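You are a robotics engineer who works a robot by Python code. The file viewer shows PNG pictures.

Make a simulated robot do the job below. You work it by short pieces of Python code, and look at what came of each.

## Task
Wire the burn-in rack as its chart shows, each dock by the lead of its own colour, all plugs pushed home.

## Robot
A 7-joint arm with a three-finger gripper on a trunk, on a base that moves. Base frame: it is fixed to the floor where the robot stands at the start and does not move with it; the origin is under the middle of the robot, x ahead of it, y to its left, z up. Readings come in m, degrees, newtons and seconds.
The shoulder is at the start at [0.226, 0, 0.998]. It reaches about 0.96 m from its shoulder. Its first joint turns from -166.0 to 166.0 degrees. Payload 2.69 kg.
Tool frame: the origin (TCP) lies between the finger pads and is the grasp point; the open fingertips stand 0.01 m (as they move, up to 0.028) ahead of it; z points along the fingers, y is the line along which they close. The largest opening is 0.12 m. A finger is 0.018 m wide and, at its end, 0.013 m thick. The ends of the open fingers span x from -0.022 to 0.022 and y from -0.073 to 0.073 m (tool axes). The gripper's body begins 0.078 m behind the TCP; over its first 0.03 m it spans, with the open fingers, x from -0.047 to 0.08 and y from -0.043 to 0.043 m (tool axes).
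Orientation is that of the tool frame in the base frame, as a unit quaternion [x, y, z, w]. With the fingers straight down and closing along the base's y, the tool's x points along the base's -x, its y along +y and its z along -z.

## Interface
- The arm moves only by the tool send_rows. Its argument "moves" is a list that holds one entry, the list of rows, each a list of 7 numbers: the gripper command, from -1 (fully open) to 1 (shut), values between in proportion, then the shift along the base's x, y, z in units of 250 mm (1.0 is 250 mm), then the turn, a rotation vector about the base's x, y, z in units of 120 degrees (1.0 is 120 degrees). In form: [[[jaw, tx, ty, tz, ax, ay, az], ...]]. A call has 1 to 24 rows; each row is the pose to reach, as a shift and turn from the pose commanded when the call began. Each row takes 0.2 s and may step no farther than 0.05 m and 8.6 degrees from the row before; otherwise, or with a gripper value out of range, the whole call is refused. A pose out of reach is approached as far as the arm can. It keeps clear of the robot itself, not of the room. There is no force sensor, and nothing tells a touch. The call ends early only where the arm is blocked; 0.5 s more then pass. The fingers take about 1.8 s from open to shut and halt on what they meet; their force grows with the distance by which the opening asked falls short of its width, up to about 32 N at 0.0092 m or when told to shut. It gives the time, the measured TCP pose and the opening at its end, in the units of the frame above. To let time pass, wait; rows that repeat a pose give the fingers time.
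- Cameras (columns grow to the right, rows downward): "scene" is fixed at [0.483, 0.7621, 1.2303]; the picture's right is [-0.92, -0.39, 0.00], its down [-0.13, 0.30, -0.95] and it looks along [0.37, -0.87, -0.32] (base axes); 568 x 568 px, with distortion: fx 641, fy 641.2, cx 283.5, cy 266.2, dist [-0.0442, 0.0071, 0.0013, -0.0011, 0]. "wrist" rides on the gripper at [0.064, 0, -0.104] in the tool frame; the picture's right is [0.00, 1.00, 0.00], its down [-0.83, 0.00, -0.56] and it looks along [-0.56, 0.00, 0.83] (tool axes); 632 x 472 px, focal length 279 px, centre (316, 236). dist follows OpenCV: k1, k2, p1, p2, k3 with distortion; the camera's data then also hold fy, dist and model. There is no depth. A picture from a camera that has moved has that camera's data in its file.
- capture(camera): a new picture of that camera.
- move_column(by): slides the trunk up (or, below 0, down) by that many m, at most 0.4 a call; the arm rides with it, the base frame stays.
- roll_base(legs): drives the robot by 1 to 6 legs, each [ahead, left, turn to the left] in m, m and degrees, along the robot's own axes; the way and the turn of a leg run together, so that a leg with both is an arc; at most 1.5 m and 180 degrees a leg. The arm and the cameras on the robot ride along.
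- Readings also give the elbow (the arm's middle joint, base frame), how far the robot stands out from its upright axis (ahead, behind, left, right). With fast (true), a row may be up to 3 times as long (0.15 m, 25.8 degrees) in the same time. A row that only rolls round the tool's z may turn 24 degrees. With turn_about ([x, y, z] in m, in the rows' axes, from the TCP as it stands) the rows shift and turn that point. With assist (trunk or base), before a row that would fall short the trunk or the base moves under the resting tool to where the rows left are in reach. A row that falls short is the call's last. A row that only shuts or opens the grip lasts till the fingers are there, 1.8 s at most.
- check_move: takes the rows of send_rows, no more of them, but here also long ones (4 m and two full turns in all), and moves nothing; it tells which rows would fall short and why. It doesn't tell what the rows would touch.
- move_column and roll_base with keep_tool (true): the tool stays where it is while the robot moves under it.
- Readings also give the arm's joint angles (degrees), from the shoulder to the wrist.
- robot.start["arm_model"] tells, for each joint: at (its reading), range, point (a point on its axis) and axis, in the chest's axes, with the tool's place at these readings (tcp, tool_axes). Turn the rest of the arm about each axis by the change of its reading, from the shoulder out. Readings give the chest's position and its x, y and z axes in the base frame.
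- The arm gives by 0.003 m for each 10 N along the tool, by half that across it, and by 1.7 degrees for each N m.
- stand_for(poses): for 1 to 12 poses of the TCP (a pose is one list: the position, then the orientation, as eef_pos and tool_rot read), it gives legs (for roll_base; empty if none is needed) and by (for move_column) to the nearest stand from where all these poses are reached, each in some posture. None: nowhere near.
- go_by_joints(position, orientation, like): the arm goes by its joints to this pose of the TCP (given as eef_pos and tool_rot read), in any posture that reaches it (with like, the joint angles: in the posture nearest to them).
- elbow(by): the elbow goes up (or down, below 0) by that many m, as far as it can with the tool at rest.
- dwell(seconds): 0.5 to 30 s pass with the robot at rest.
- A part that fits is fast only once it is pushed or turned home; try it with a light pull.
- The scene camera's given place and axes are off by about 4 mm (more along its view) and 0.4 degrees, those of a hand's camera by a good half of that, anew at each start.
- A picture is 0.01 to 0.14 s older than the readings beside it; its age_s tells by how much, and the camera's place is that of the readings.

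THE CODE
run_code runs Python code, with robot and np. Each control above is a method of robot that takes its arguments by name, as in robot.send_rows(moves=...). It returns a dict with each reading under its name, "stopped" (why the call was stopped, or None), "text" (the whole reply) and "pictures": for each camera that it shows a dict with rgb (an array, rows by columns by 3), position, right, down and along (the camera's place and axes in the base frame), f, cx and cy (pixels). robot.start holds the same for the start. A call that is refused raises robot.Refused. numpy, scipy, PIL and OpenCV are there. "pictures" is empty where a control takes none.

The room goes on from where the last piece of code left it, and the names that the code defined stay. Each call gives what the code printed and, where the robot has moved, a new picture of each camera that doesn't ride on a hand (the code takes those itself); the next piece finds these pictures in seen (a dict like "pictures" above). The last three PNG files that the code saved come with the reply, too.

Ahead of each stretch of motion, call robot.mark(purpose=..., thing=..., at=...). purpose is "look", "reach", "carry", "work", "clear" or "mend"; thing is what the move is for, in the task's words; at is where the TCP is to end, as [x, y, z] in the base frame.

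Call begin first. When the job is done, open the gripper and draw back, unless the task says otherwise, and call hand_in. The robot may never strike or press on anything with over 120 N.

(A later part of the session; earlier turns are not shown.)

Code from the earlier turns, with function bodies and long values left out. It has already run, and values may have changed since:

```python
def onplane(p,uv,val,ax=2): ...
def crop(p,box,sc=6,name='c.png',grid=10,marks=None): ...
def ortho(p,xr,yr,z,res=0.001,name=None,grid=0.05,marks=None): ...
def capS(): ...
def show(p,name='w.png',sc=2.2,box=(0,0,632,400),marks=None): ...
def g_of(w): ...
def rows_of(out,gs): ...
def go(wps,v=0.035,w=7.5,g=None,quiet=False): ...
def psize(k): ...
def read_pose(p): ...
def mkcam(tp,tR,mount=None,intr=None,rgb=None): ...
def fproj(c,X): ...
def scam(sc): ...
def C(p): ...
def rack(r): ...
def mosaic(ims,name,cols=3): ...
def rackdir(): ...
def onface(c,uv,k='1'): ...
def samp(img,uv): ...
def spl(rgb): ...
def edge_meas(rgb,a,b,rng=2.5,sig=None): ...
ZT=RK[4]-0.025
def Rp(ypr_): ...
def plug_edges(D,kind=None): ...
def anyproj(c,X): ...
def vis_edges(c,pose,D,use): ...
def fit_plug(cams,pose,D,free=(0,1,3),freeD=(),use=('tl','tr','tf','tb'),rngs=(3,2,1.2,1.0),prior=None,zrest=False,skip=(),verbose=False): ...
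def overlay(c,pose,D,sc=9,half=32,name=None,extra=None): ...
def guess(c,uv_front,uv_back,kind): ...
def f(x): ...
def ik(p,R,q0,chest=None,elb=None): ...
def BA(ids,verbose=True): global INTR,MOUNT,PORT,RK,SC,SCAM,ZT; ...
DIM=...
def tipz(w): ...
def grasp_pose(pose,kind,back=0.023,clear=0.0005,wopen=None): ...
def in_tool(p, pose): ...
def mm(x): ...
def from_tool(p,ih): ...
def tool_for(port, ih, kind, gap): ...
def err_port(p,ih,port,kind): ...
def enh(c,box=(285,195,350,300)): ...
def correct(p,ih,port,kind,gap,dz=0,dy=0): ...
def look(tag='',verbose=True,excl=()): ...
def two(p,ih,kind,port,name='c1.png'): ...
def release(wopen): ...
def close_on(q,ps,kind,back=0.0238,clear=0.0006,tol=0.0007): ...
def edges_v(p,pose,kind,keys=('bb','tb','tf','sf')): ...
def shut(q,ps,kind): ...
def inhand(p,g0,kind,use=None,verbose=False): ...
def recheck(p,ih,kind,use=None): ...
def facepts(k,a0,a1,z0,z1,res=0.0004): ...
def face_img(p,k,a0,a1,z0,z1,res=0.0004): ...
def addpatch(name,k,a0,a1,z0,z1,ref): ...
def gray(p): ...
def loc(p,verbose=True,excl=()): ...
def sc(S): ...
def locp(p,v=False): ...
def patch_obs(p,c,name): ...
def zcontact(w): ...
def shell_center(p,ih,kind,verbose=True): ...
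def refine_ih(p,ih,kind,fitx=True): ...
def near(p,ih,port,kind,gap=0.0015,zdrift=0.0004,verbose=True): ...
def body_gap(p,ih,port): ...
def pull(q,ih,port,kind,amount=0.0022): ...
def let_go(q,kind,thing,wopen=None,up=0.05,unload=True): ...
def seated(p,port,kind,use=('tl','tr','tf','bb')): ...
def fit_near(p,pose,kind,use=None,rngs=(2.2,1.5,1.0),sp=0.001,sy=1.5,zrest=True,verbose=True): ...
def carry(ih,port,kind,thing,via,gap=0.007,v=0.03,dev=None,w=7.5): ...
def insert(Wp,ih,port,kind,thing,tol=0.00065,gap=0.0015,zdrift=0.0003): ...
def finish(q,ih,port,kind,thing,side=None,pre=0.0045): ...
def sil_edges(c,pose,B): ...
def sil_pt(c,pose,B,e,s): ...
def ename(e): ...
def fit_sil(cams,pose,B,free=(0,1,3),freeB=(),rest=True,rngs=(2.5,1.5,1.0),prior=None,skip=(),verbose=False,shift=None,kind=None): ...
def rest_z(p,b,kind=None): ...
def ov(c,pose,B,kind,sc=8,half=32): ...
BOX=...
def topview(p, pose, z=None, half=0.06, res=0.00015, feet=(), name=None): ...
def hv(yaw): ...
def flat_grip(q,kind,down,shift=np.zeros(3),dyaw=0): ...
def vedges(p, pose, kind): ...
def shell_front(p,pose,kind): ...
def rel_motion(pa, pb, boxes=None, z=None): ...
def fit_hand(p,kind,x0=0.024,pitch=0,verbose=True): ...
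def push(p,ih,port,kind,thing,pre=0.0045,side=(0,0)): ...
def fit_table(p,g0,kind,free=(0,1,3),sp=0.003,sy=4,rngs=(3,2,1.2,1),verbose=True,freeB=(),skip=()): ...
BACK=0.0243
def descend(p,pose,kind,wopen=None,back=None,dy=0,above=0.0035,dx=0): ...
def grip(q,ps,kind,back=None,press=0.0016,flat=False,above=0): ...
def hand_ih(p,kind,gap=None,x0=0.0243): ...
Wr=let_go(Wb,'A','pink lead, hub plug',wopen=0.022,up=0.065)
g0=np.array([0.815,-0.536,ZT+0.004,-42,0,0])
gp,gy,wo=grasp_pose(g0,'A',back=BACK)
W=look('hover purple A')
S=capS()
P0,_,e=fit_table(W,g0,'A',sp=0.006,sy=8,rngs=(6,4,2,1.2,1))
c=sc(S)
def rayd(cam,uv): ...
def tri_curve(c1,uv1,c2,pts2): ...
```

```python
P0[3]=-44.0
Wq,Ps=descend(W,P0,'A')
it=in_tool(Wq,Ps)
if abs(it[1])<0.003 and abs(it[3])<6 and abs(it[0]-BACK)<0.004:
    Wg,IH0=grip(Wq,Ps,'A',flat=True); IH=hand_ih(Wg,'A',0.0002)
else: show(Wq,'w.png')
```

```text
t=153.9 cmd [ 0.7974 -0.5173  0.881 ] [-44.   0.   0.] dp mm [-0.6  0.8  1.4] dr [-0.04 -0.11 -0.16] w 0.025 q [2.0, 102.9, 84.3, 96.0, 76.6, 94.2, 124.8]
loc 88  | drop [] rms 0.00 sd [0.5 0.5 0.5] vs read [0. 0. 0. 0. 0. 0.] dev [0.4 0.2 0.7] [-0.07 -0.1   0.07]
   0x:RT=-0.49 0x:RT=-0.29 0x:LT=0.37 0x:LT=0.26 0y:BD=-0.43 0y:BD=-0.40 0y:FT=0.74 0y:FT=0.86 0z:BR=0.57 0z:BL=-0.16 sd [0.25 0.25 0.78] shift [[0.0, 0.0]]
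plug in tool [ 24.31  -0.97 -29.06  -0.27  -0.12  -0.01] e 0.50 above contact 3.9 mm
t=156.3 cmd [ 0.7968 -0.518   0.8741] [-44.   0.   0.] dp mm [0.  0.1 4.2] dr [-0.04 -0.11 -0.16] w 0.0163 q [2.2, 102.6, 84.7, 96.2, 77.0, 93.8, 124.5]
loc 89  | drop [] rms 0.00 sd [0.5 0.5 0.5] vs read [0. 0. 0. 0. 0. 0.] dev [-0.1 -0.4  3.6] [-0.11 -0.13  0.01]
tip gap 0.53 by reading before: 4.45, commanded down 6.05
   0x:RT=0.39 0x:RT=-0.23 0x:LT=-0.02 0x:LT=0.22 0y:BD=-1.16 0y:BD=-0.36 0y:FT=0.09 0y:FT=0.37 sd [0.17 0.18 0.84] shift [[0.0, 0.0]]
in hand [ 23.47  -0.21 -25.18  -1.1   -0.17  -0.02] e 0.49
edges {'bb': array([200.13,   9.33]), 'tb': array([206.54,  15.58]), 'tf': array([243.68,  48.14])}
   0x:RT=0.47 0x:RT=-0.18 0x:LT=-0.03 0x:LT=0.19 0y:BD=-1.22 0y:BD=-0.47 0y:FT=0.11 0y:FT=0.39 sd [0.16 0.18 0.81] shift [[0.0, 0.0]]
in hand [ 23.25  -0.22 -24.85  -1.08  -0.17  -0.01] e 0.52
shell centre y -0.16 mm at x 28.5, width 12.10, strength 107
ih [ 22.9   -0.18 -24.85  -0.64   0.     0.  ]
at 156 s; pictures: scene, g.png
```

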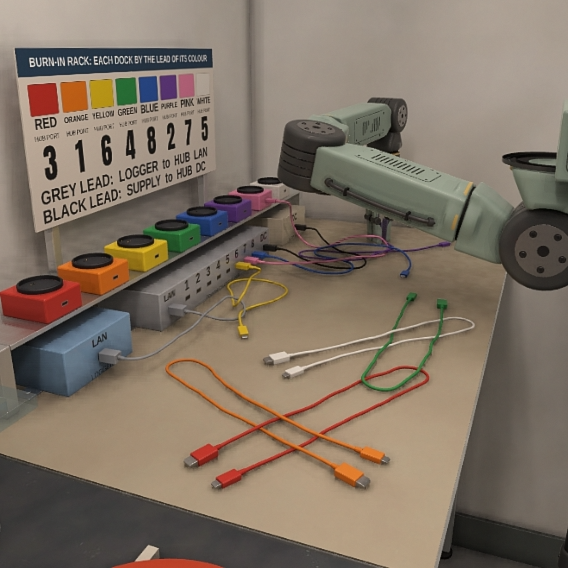

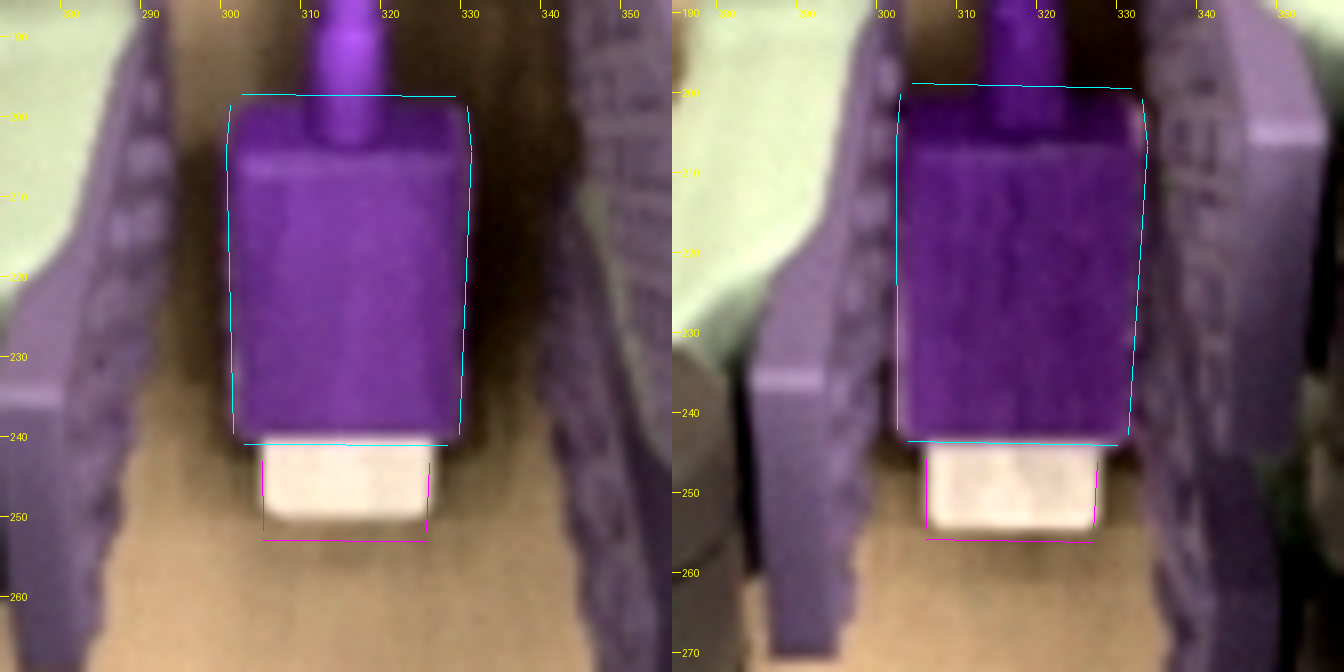

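```python
IH[2]=-0.0251; IH[0]=0.0231
tp,ty=tool_for('2',IH,'A',0.007); print(tp,ty)
robot.mark(purpose='carry',thing='purple lead, hub plug',at=list(map(float,tp)))
go([([0.797,-0.515,0.90],-44),([0.797,-0.47,0.94],-36),([0.80,-0.36,0.95],-18),([0.83,-0.22,0.945],-5),([0.87,-0.13,0.94],ty[0])],v=0.028,w=8.3)
W=look('mid purple'); show(W,'w.png')
S=capS(); crop(enh(sc(S)),(220,205,480,325),5,'c2.png')
```

```text
[ 0.929  -0.0544  0.899 ] [ 1.2143 -0.      0.    ]
t=160.4 cmd [ 0.87 -0.13  0.94] [1.2 0.  0. ] dp mm [ 0.3 -0.5 -0.5] dr [-0.23  0.23  0.16] w 0.0163 q [-58.9, 104.6, 70.3, 116.9, 67.6, 100.0, 116.0]
loc 90 4 d5 d7 d8 DCD DCC LANL LANA LANN DCM | drop [] rms 0.06 sd [0.08 0.09 0.16] vs read [-0.01  0.09  0.13  0.06 -0.02  0.03] dev [ 0.7  0.3 -0.3] [-0.17  0.07  0.22]
at 160 s; pictures: scene, w.png, c2.png
```

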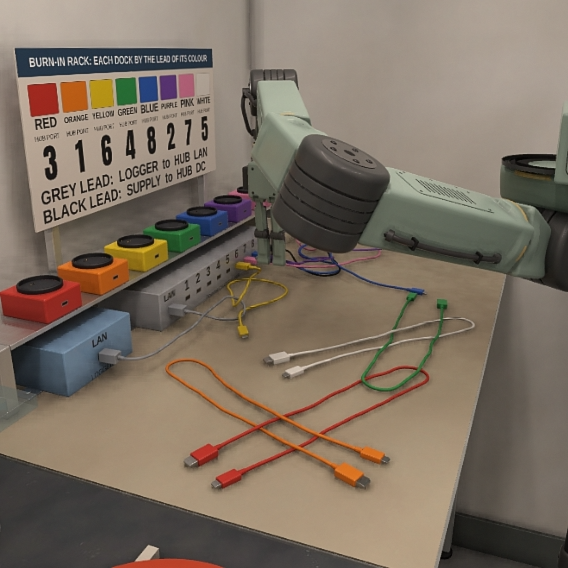

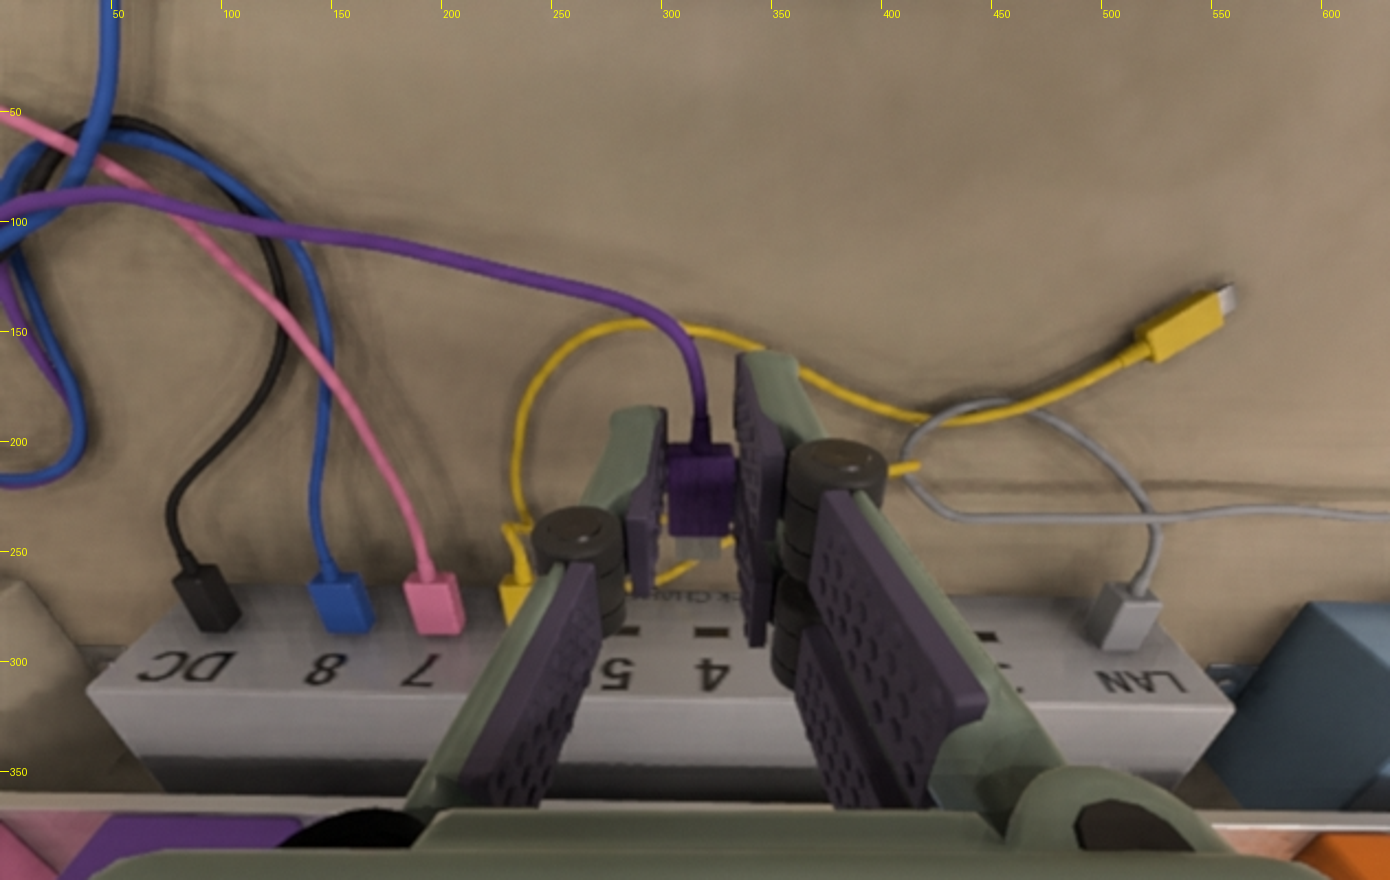

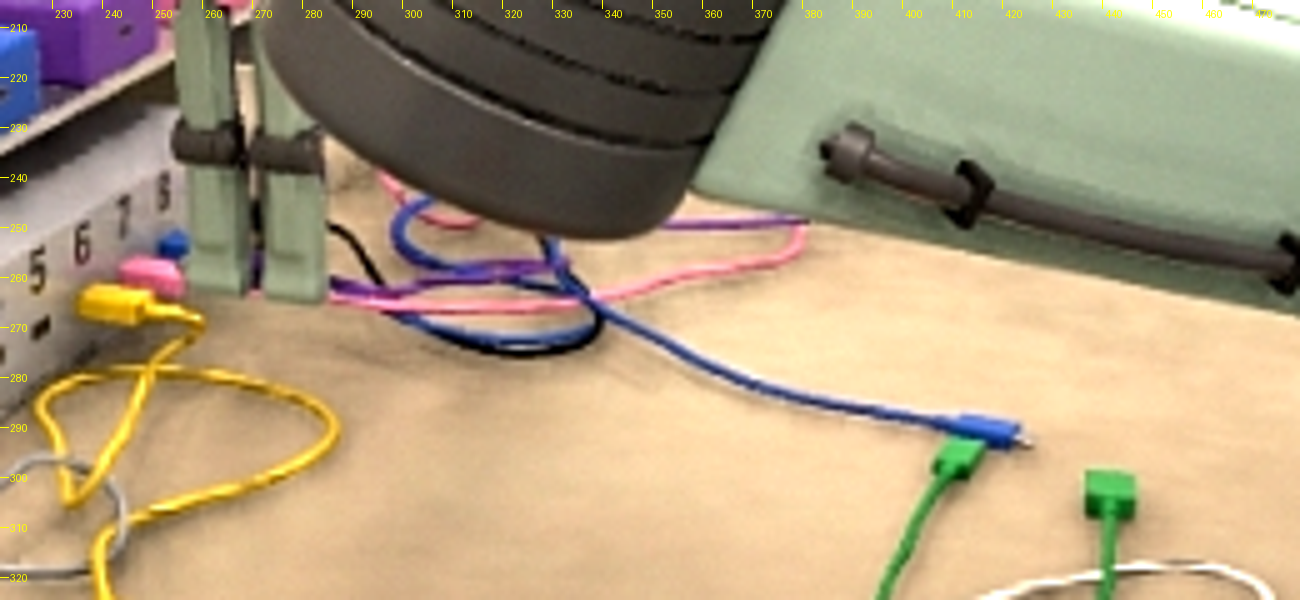

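```python
def carry2(ih,port,kind,thing,via,gap=0.006,v=0.03,dev=None,w=8.3,mark=True):
    tp,ty=tool_for(port,ih,kind,gap); n,l=rackdir()
    if mark: robot.mark(purpose='carry',thing=thing,at=list(map(float,tp)))
    t=tp-(np.array([-0.0005,0,0.0004]) if dev is None else dev)
    go(list(via)+[(t-0.012*n+[0,0,0.022],ty),(t-0.005*n+[0,0,0.004],ty),(t-0.002*n,ty),(t,ty),(t,ty)],v=v,w=w)
    p=look('pre '+port); print('err',mm(err_port(p,ih,port,kind))); return p
Wp=carry2(IH,'2','A','purple lead, hub plug',[([0.898,-0.07,0.935],1.2)],v=0.025,mark=False)
show(Wp,'w.png'); two(Wp,IH,'A','2')
S=capS(); crop(enh(sc(S)),(160,205,480,345),4,'c2.png')
```

```text
t=162.2 cmd [ 0.9305 -0.0544  0.8986] [1.2 0.  0. ] dp mm [-0.5 -0.7  0.4] dr [-0.12  0.11  0.05] w 0.0163 q [-62.8, 102.7, 78.6, 108.0, 74.2, 96.6, 131.3]
loc 91 2 4 5 d2 d5 d6 LANA LANN | drop ['LANL'] rms 0.18 sd [0.05 0.05 0.07] vs read [-1.03 -0.12  0.33  0.04 -0.04  0.04] dev [-1.  -0.3  0.6] [-0.08  0.04  0.14]
err [-6.51 -0.25  0.16  0.14 -0.04 -0.08]
at 164 s; pictures: scene, w.png, c1.png, c2.png
```

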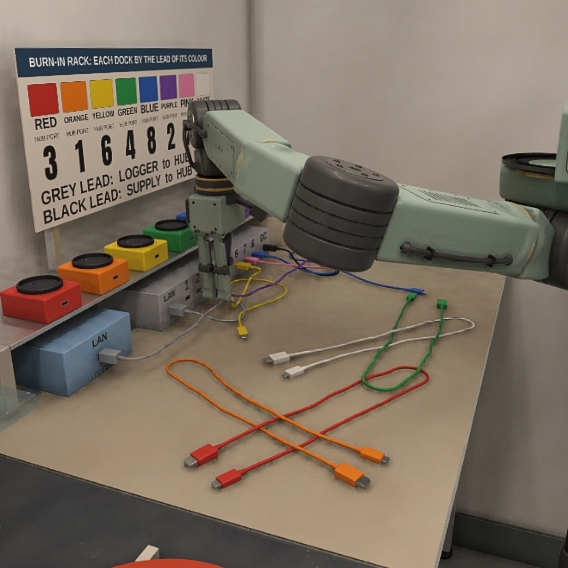

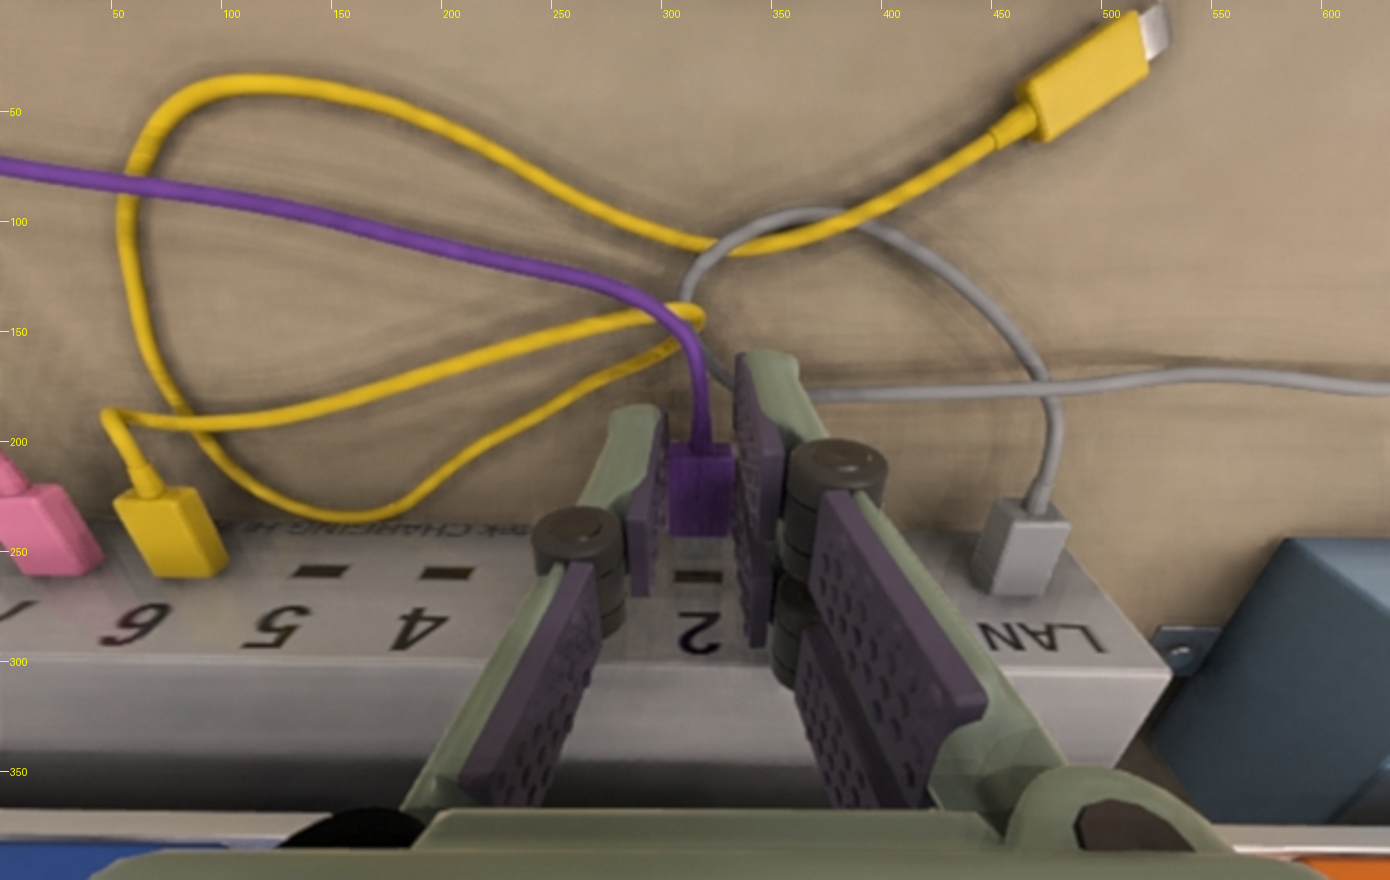

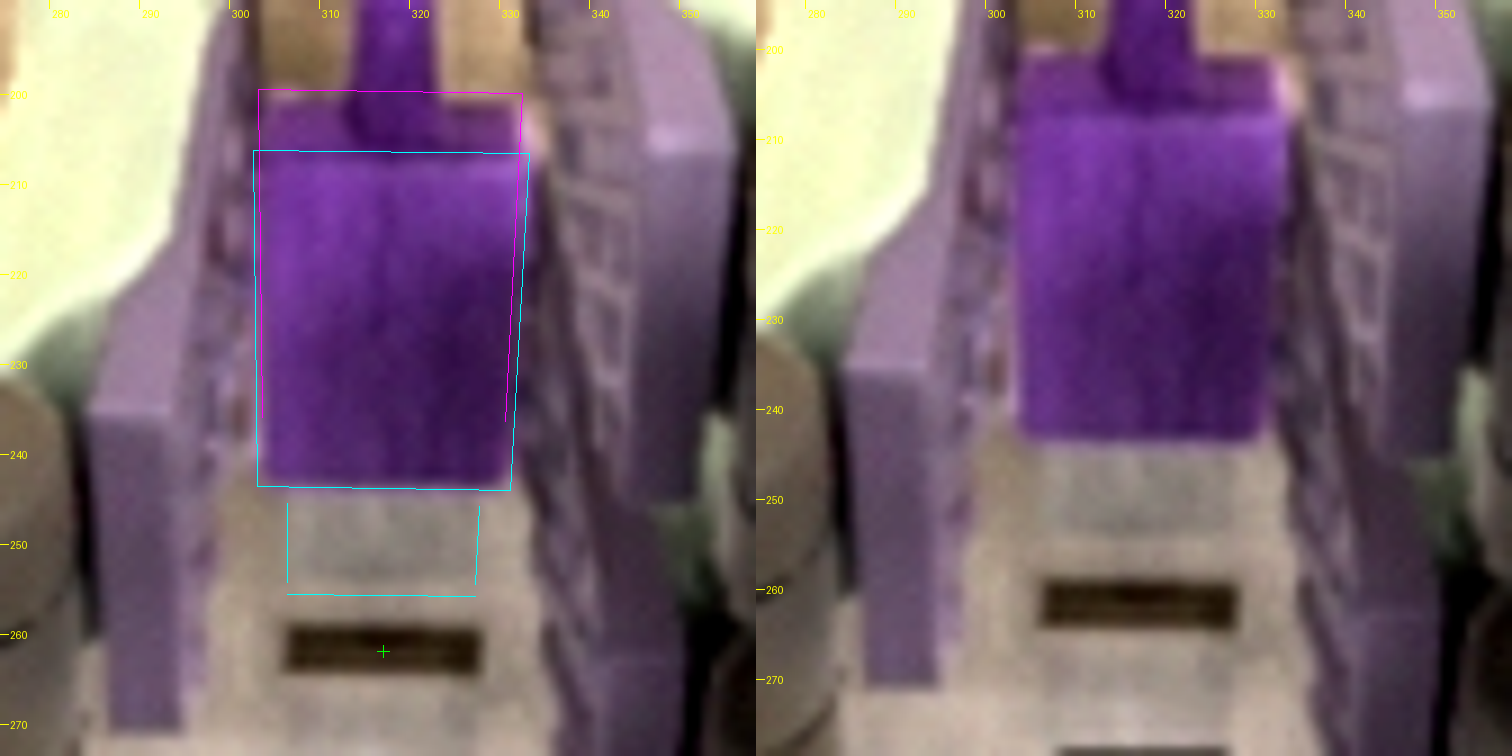

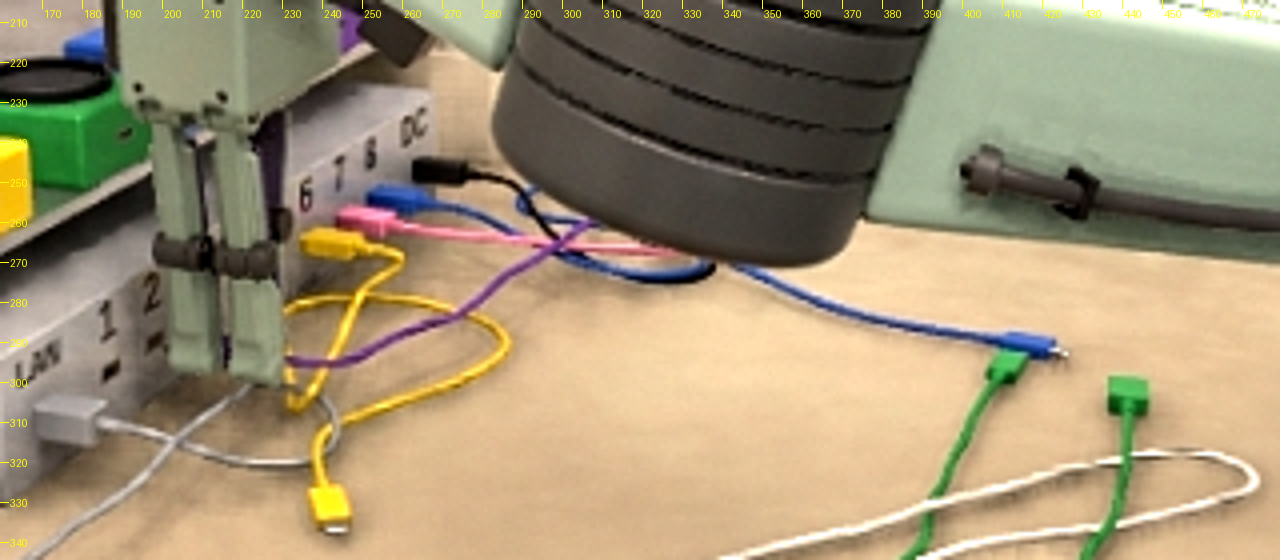

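```python
Wn,Wa,Wb=insert(Wp,IH,'2','A','purple lead, hub plug',zdrift=0.0003,tol=0.0008,gap=0.002)
```

```text
t=165.1 cmd [ 0.935  -0.0541  0.8981] [1.2 0.  0. ] dp mm [-2.8 -1.6 -0.7] dr [-0.12  0.11  0.05] w 0.0163 q [-62.4, 102.6, 78.9, 107.2, 74.5, 96.6, 131.7]
loc 92 2 4 5 d2 d5 d6 LANL LANA LANN | drop [] rms 0.16 sd [0.04 0.05 0.06] vs read [ 0.53  1.21  0.61  0.03 -0.03 -0.04] dev [-1.5  0.1 -0.1] [-0.08 -0.    0.14]
err [-2.49  0.43 -0.98  0.14  0.   -0.08]
at 165 s; pictures: scene, c1.png
```

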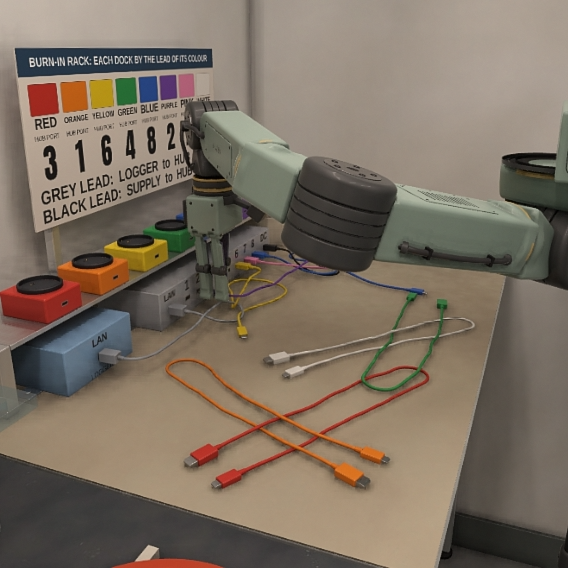

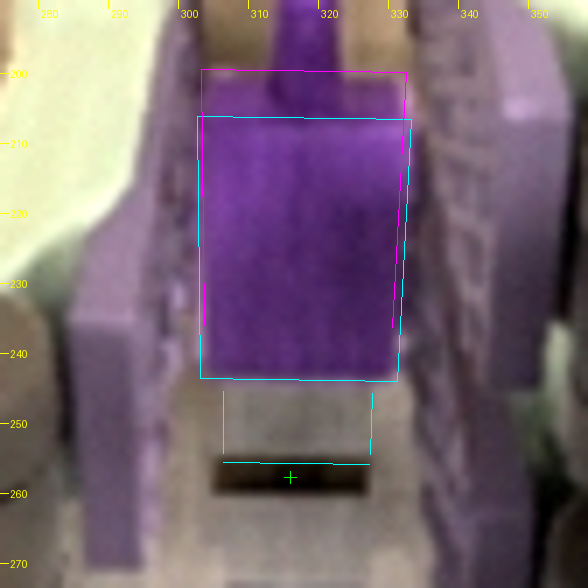

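```python
Wa,Wb=finish(Wn,IH,'2','A','purple lead, hub plug',side=(-0.0003,0.0007),pre=0.004)
```

```text
t=166.9 cmd [ 0.951  -0.0542  0.8988] [1.2 0.  0. ] dp mm [-6.  -0.2  1.2] dr [-0.01  1.03  0.05] w 0.0163 q [-60.2, 102.7, 79.7, 103.8, 74.3, 97.5, 133.0]
loc 93 4 5 d2 d5 d6 LANL | drop ['LANN'] rms 0.13 sd [0.04 0.05 0.05] vs read [-0.26  0.06 -0.36 -0.03  0.02  0.03] dev [-5.5 -0.3  0.8] [-0.01  1.01  0.14]
body gap 0.49 mm slip -0.33 err [ 9.01 -0.2   0.08  0.14 -1.01 -0.  ]
t=167.8 cmd [ 0.9433 -0.0543  0.8988] [1.2 0.  0. ] dp mm [ 1.  -1.   0.7] dr [-0.11 -0.34  0.05] w 0.0163 q [-61.2, 102.6, 79.2, 105.3, 75.0, 96.6, 132.4]
loc 94 4 5 d2 d5 d6 LANL LANA | drop ['LANN'] rms 0.12 sd [0.03 0.05 0.05] vs read [-0.28  0.86  0.02 -0.01  0.02  0.06] dev [ 1.5 -0.2  0.2] [-0.12 -0.32  0.22]
after pull: body gap 0.56 mm err [ 8.94 -0.19  0.21  0.22  0.32 -0.12]
at 168 s; pictures: scene, c1.png
```

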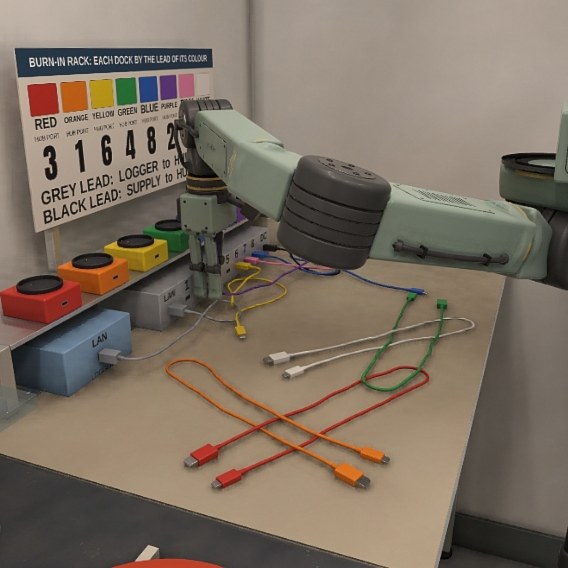

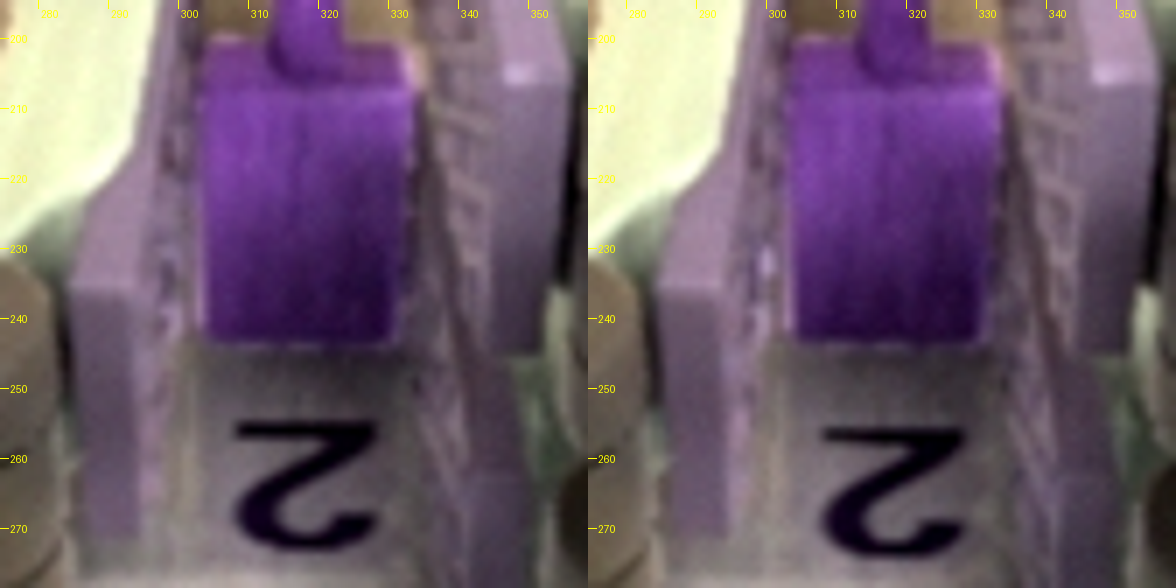

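```python
Wr=let_go(Wb,'A','purple lead, hub plug',up=0.07); seated(Wr,'2','A'); show(Wr,'w.png')
S=capS(); ortho(sc(S),(0.5,1.05),(-0.65,0.38),ZT+0.003,0.0008,'o.png'); crop(enh(sc(S)),(250,205,470,315),6,'c1.png')
```

```text
loc 95 4 5 orange blue d2 d5 d6 LANL LANA | drop ['d7'] rms 0.11 sd [0.05 0.08 0.06] vs read [-0.92  0.53  0.93  0.06 -0.02  0.04] dev [-2.3 -1.6  0.4] [-0.04 -0.38  0.24]
   [(0, 'tl', -0.12), (0, 'tl', -0.37), (0, 'tr', 0.09), (0, 'tr', 0.72), (0, 'tf', 0.04), (0, 'bb', -0.08)]
2 seated gap 0.06 side -0.38 yaw -2.7 e 0.34
at 169 s; pictures: scene, w.png, o.png, c1.png
```

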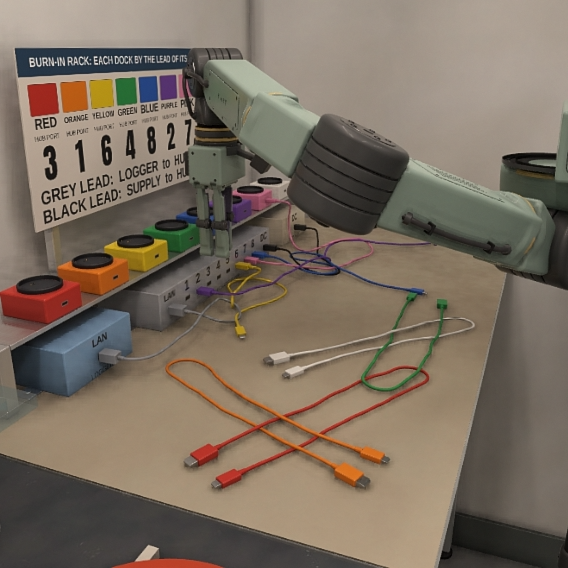

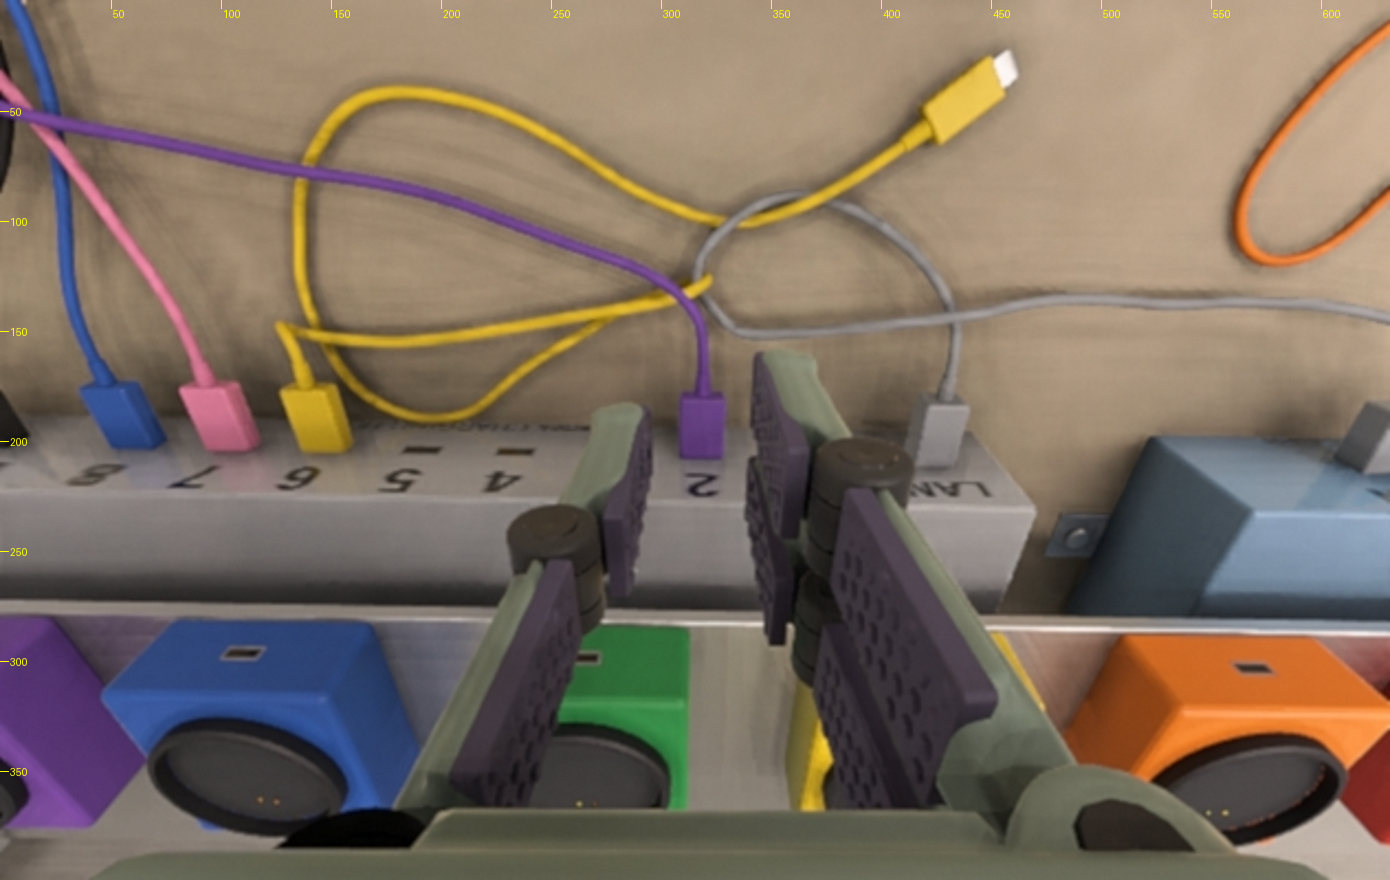

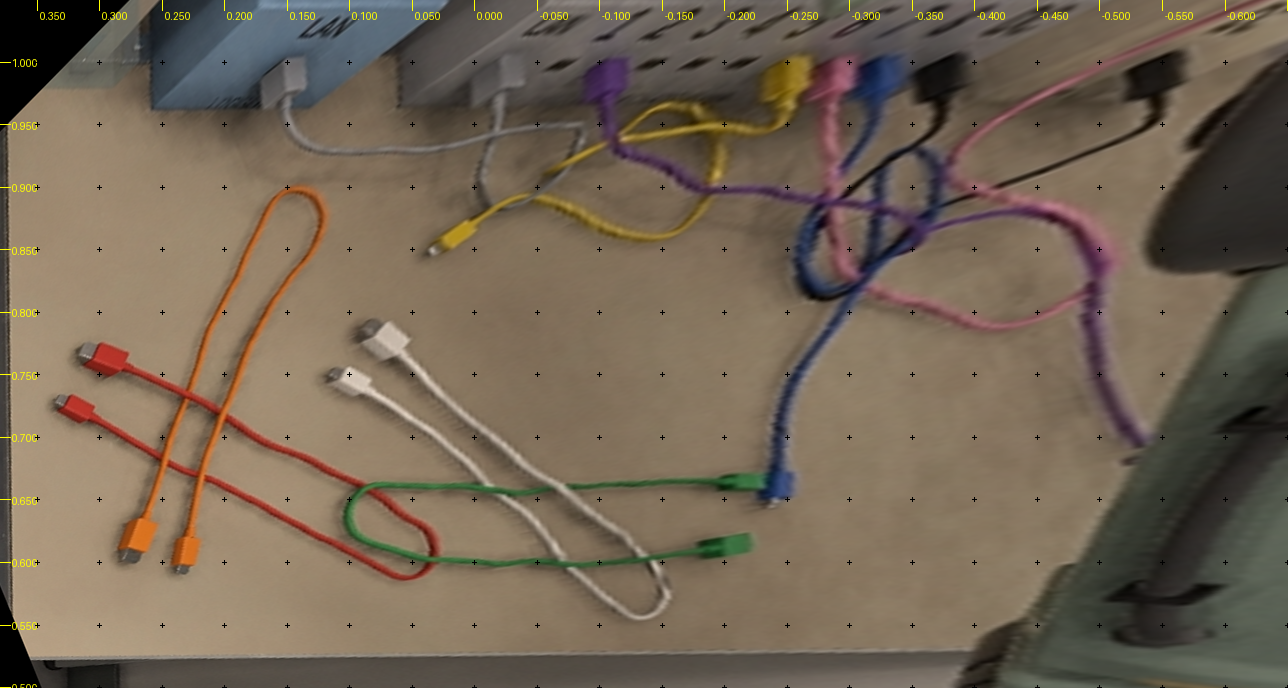

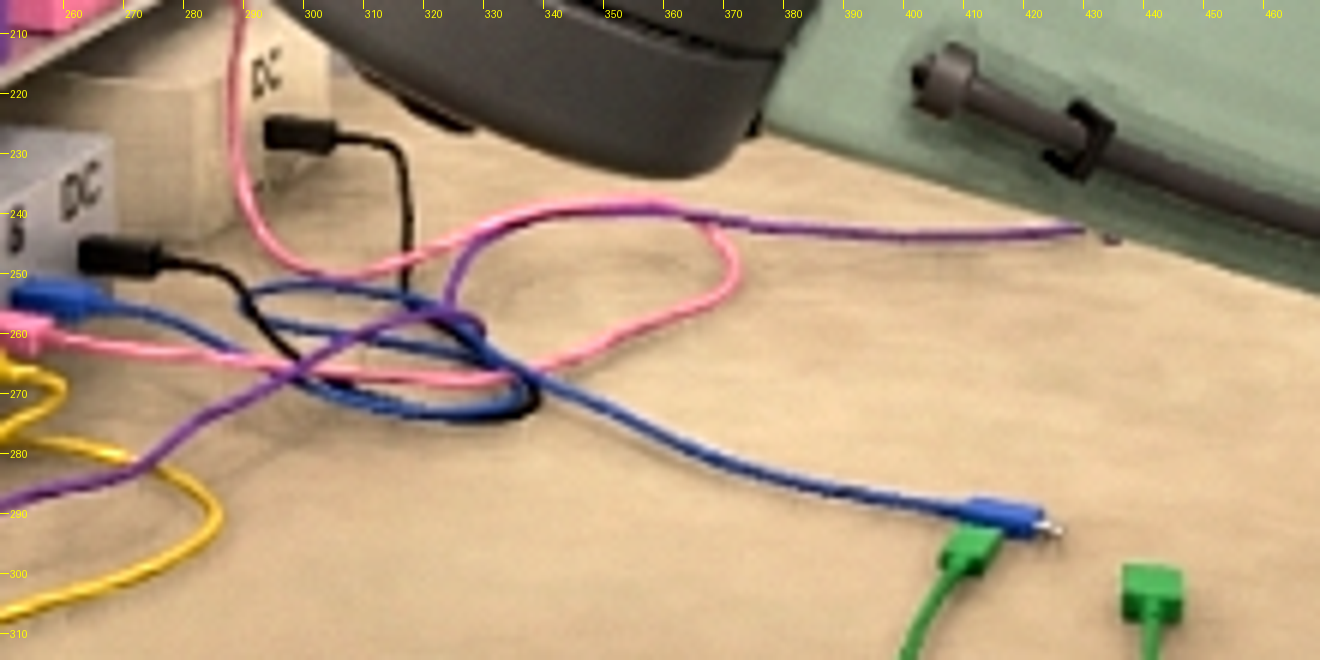

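```python
g0=np.array([0.786,0.081,ZT+0.004,50,0,0]); gp,gy,wo=grasp_pose(g0,'A',back=BACK)
robot.mark(purpose='reach',thing='white lead, hub plug',at=list(map(float,gp)))
go([([0.87,-0.02,0.965],15),(gp+[0,0,0.05],gy)],g=g_of(0.025),v=0.035,w=8.3)
W=look('hover white A'); show(W,'w.png')
P0,_,e=fit_table(W,g0,'A',sp=0.006,sy=8,rngs=(6,4,2,1.2,1)); print(P0,e)
mosaic([ov(enh(C(W)),P0,BOX['A'],'A',8,42),topview(W,P0,feet=[(0,0,0.025)],res=0.00018)],'c1.png',2)
```

```text
t=171.6 cmd [0.7704 0.0624 0.9272] [50.  0.  0.] dp mm [-1.2 -0.9 -0. ] dr [ 0.36  0.04 -0.1 ] w 0.0242 q [-98.2, 105.7, 68.4, 128.0, 64.5, 96.6, 95.8]
loc 96 1 LANL LANA LANN | drop [] rms 0.11 sd [0.29 0.3  0.3 ] vs read [ 0.13 -0.22  0.02 -0.15 -0.02  0.05] dev [-0.9 -1.4 -0.1] [ 0.18 -0.02  0.03]
   0x:RT=0.04 0x:RT=0.20 0x:LT=-0.07 0x:LT=-0.37 0y:BD=-0.10 0y:BD=0.08 0z:BR=0.01 0z:BL=0.13 sd [0.2  0.18 0.78] shift [[0.0, 0.0]]
[ 0.7862  0.0847  0.8527 49.8166  0.      0.    ] 0.16276989267459038
at 172 s; pictures: scene, w.png, c1.png
```

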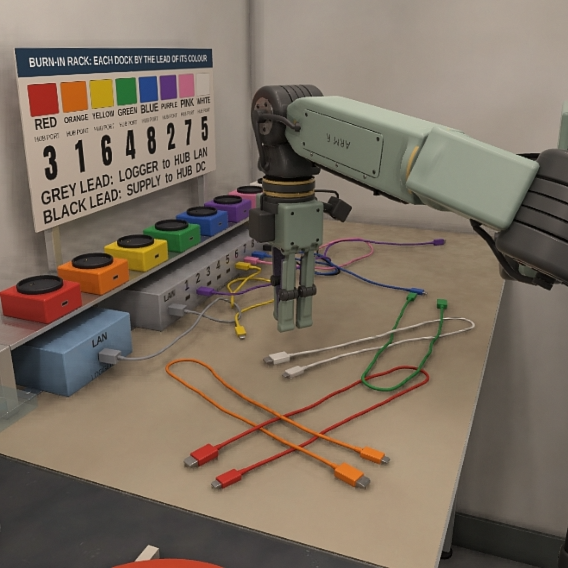

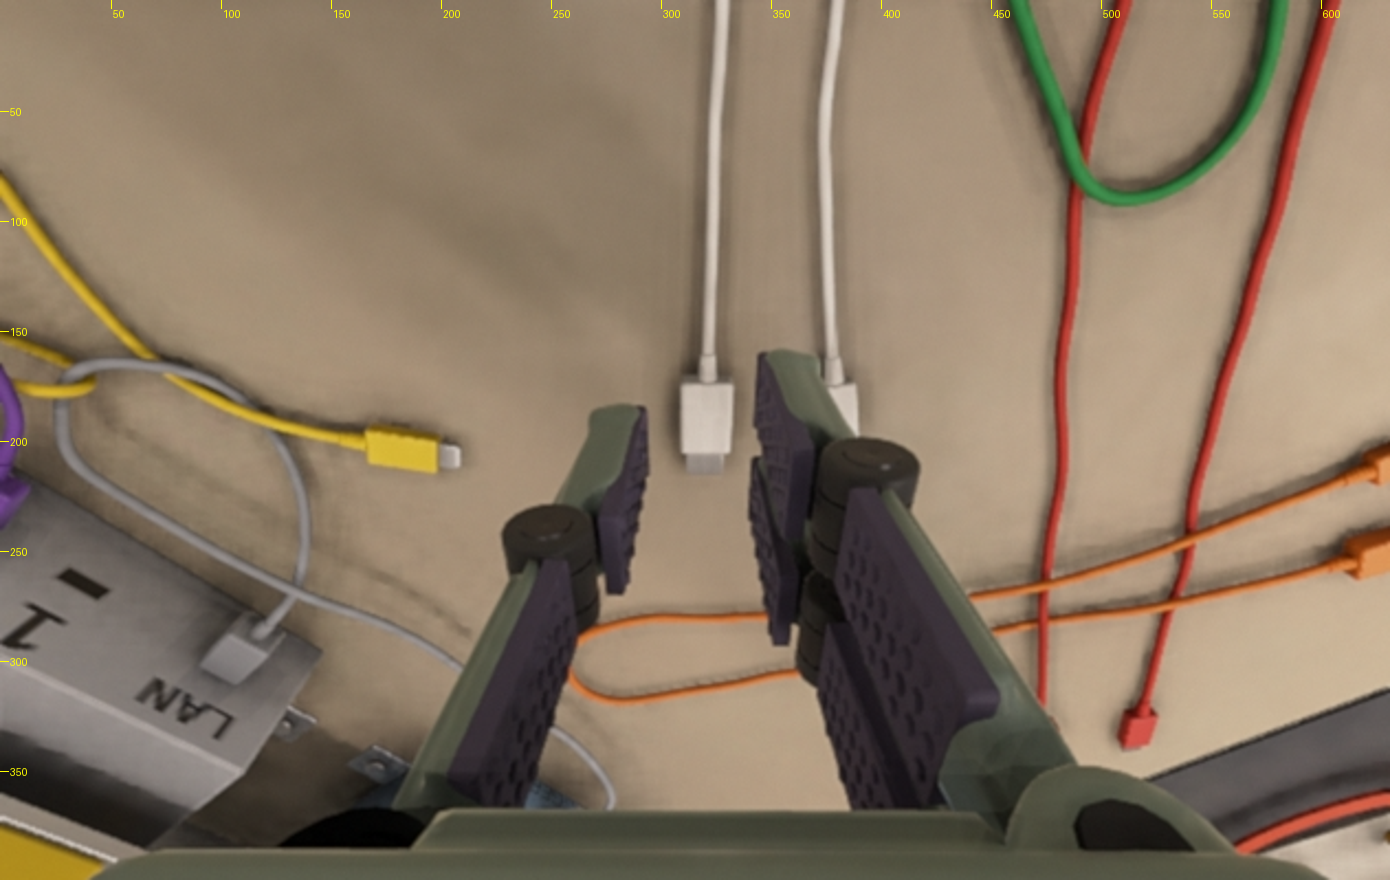

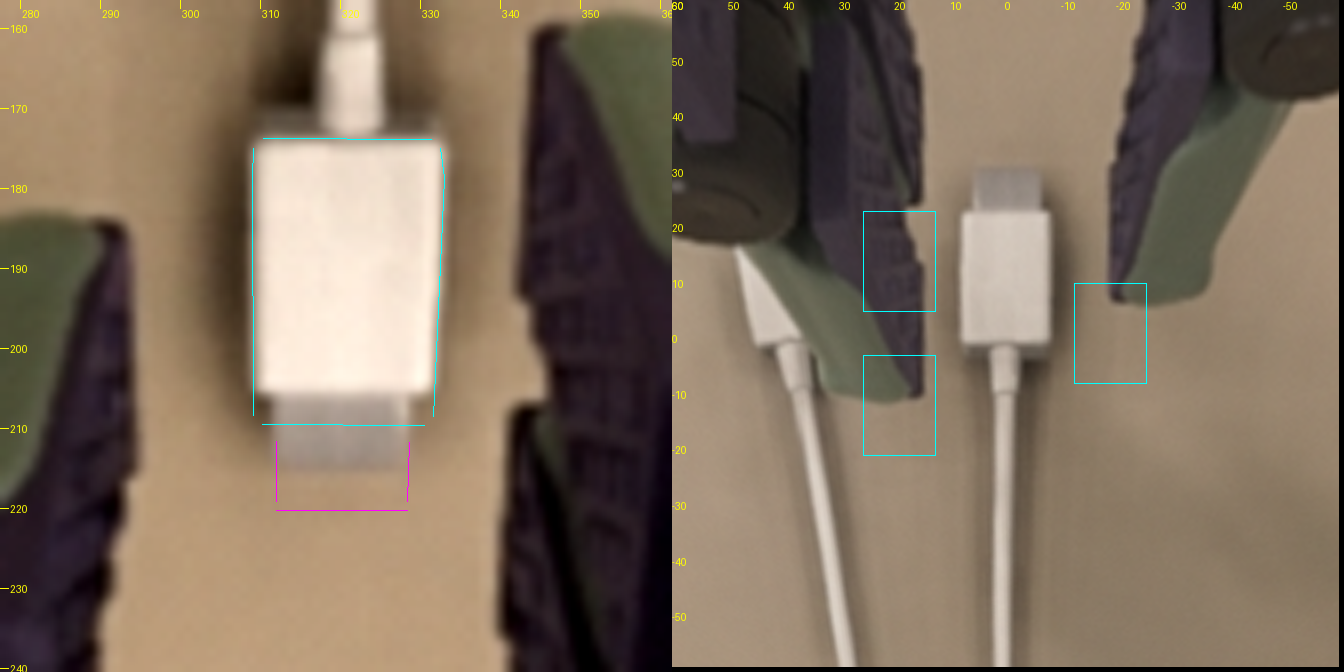

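```python
TOP=False
_fit_table=fit_table; _fit_hand=fit_hand
def fit_top(p,g0,kind,sp=0.003,sy=4,rngs=(3,2,1.2,1),spy=None):
    g0=np.array(g0,float); g0[2]=ZT+BOX[kind][2]/2; f_,_=hv(g0[3]); g0[:3]-=0.00035*f_
    ps,_,e=fit_plug([C(p)],g0,DIM[kind],use=('tl','tr','tf','tb'),rngs=rngs,prior=(g0,np.array([sp,sp,1,sy,10,10])),verbose=True)
    ps[:3]+=0.00035*f_; return ps,None,e
def fit_table(p,g0,kind,sp=0.003,sy=4,rngs=(3,2,1.2,1),**k):
    if TOP: return fit_top(p,g0,kind,sp,sy,tuple(min(r,3) for r in rngs))
    return _fit_table(p,g0,kind,sp=sp,sy=sy,rngs=rngs,**k)
def fit_hand(p,kind,x0=0.024,pitch=0,verbose=True):
    if not TOP: return _fit_hand(p,kind,x0,pitch,verbose)
    g0=from_tool(p,np.array([x0,-0.0002,-0.024,-0.6,0,0]));g0[4:]=0
    ph,_,e=fit_top(p,g0,kind,sp=0.002,sy=1.0); print('in hand',mm(in_tool(p,ph)),'e %.2f'%e); return ph
TOP=True
P1=P0.copy(); P1[:3]-=0.003*hv(P0[3])[0]
P0,_,e=fit_table(W,P1,'A'); print(P0,e)
ov(enh(C(W)),P0,BOX['A'],'A',8,42).save('c1.png')
assert e<0.5 and np.linalg.norm(P0[:2]-P1[:2])<0.0012
Wq,Ps=descend(W,P0,'A')
ov(enh(C(Wq)),Ps,BOX['A'],'A',8,42).save('c2.png')
```

```text
[(0, 'tl', 0.23), (0, 'tl', 0.19), (0, 'tr', -0.22), (0, 'tr', -0.2), (0, 'tf', 0.13), (0, 'tb', -0.11)]
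[ 0.7843  0.0823  0.8529 49.5989  0.      0.    ] 0.18492729224667495
t=172.6 cmd [0.7694 0.0652 0.8813] [49.6  0.   0. ] dp mm [-1.9 -1.  -0.1] dr [0.21 0.1  0.2 ] w 0.0242 q [-98.7, 102.9, 74.6, 131.0, 70.4, 93.0, 95.5]
loc 97  | drop [] rms 0.00 sd [0.5 0.5 0.5] vs read [0. 0. 0. 0. 0. 0.] dev [-1.3 -0.9 -1.1] [0.22 0.05 0.31]
   [(0, 'tl', 0.44), (0, 'tl', 0.21), (0, 'tr', -0.38), (0, 'tr', -0.22), (0, 'tf', 0.06), (0, 'tb', -0.04)]
plug in tool [ 23.    -0.47 -27.44  -0.53  -0.14  -0.18] e 0.27 above contact 2.5 mm
at 173 s; pictures: scene, c1.png, c2.png
```

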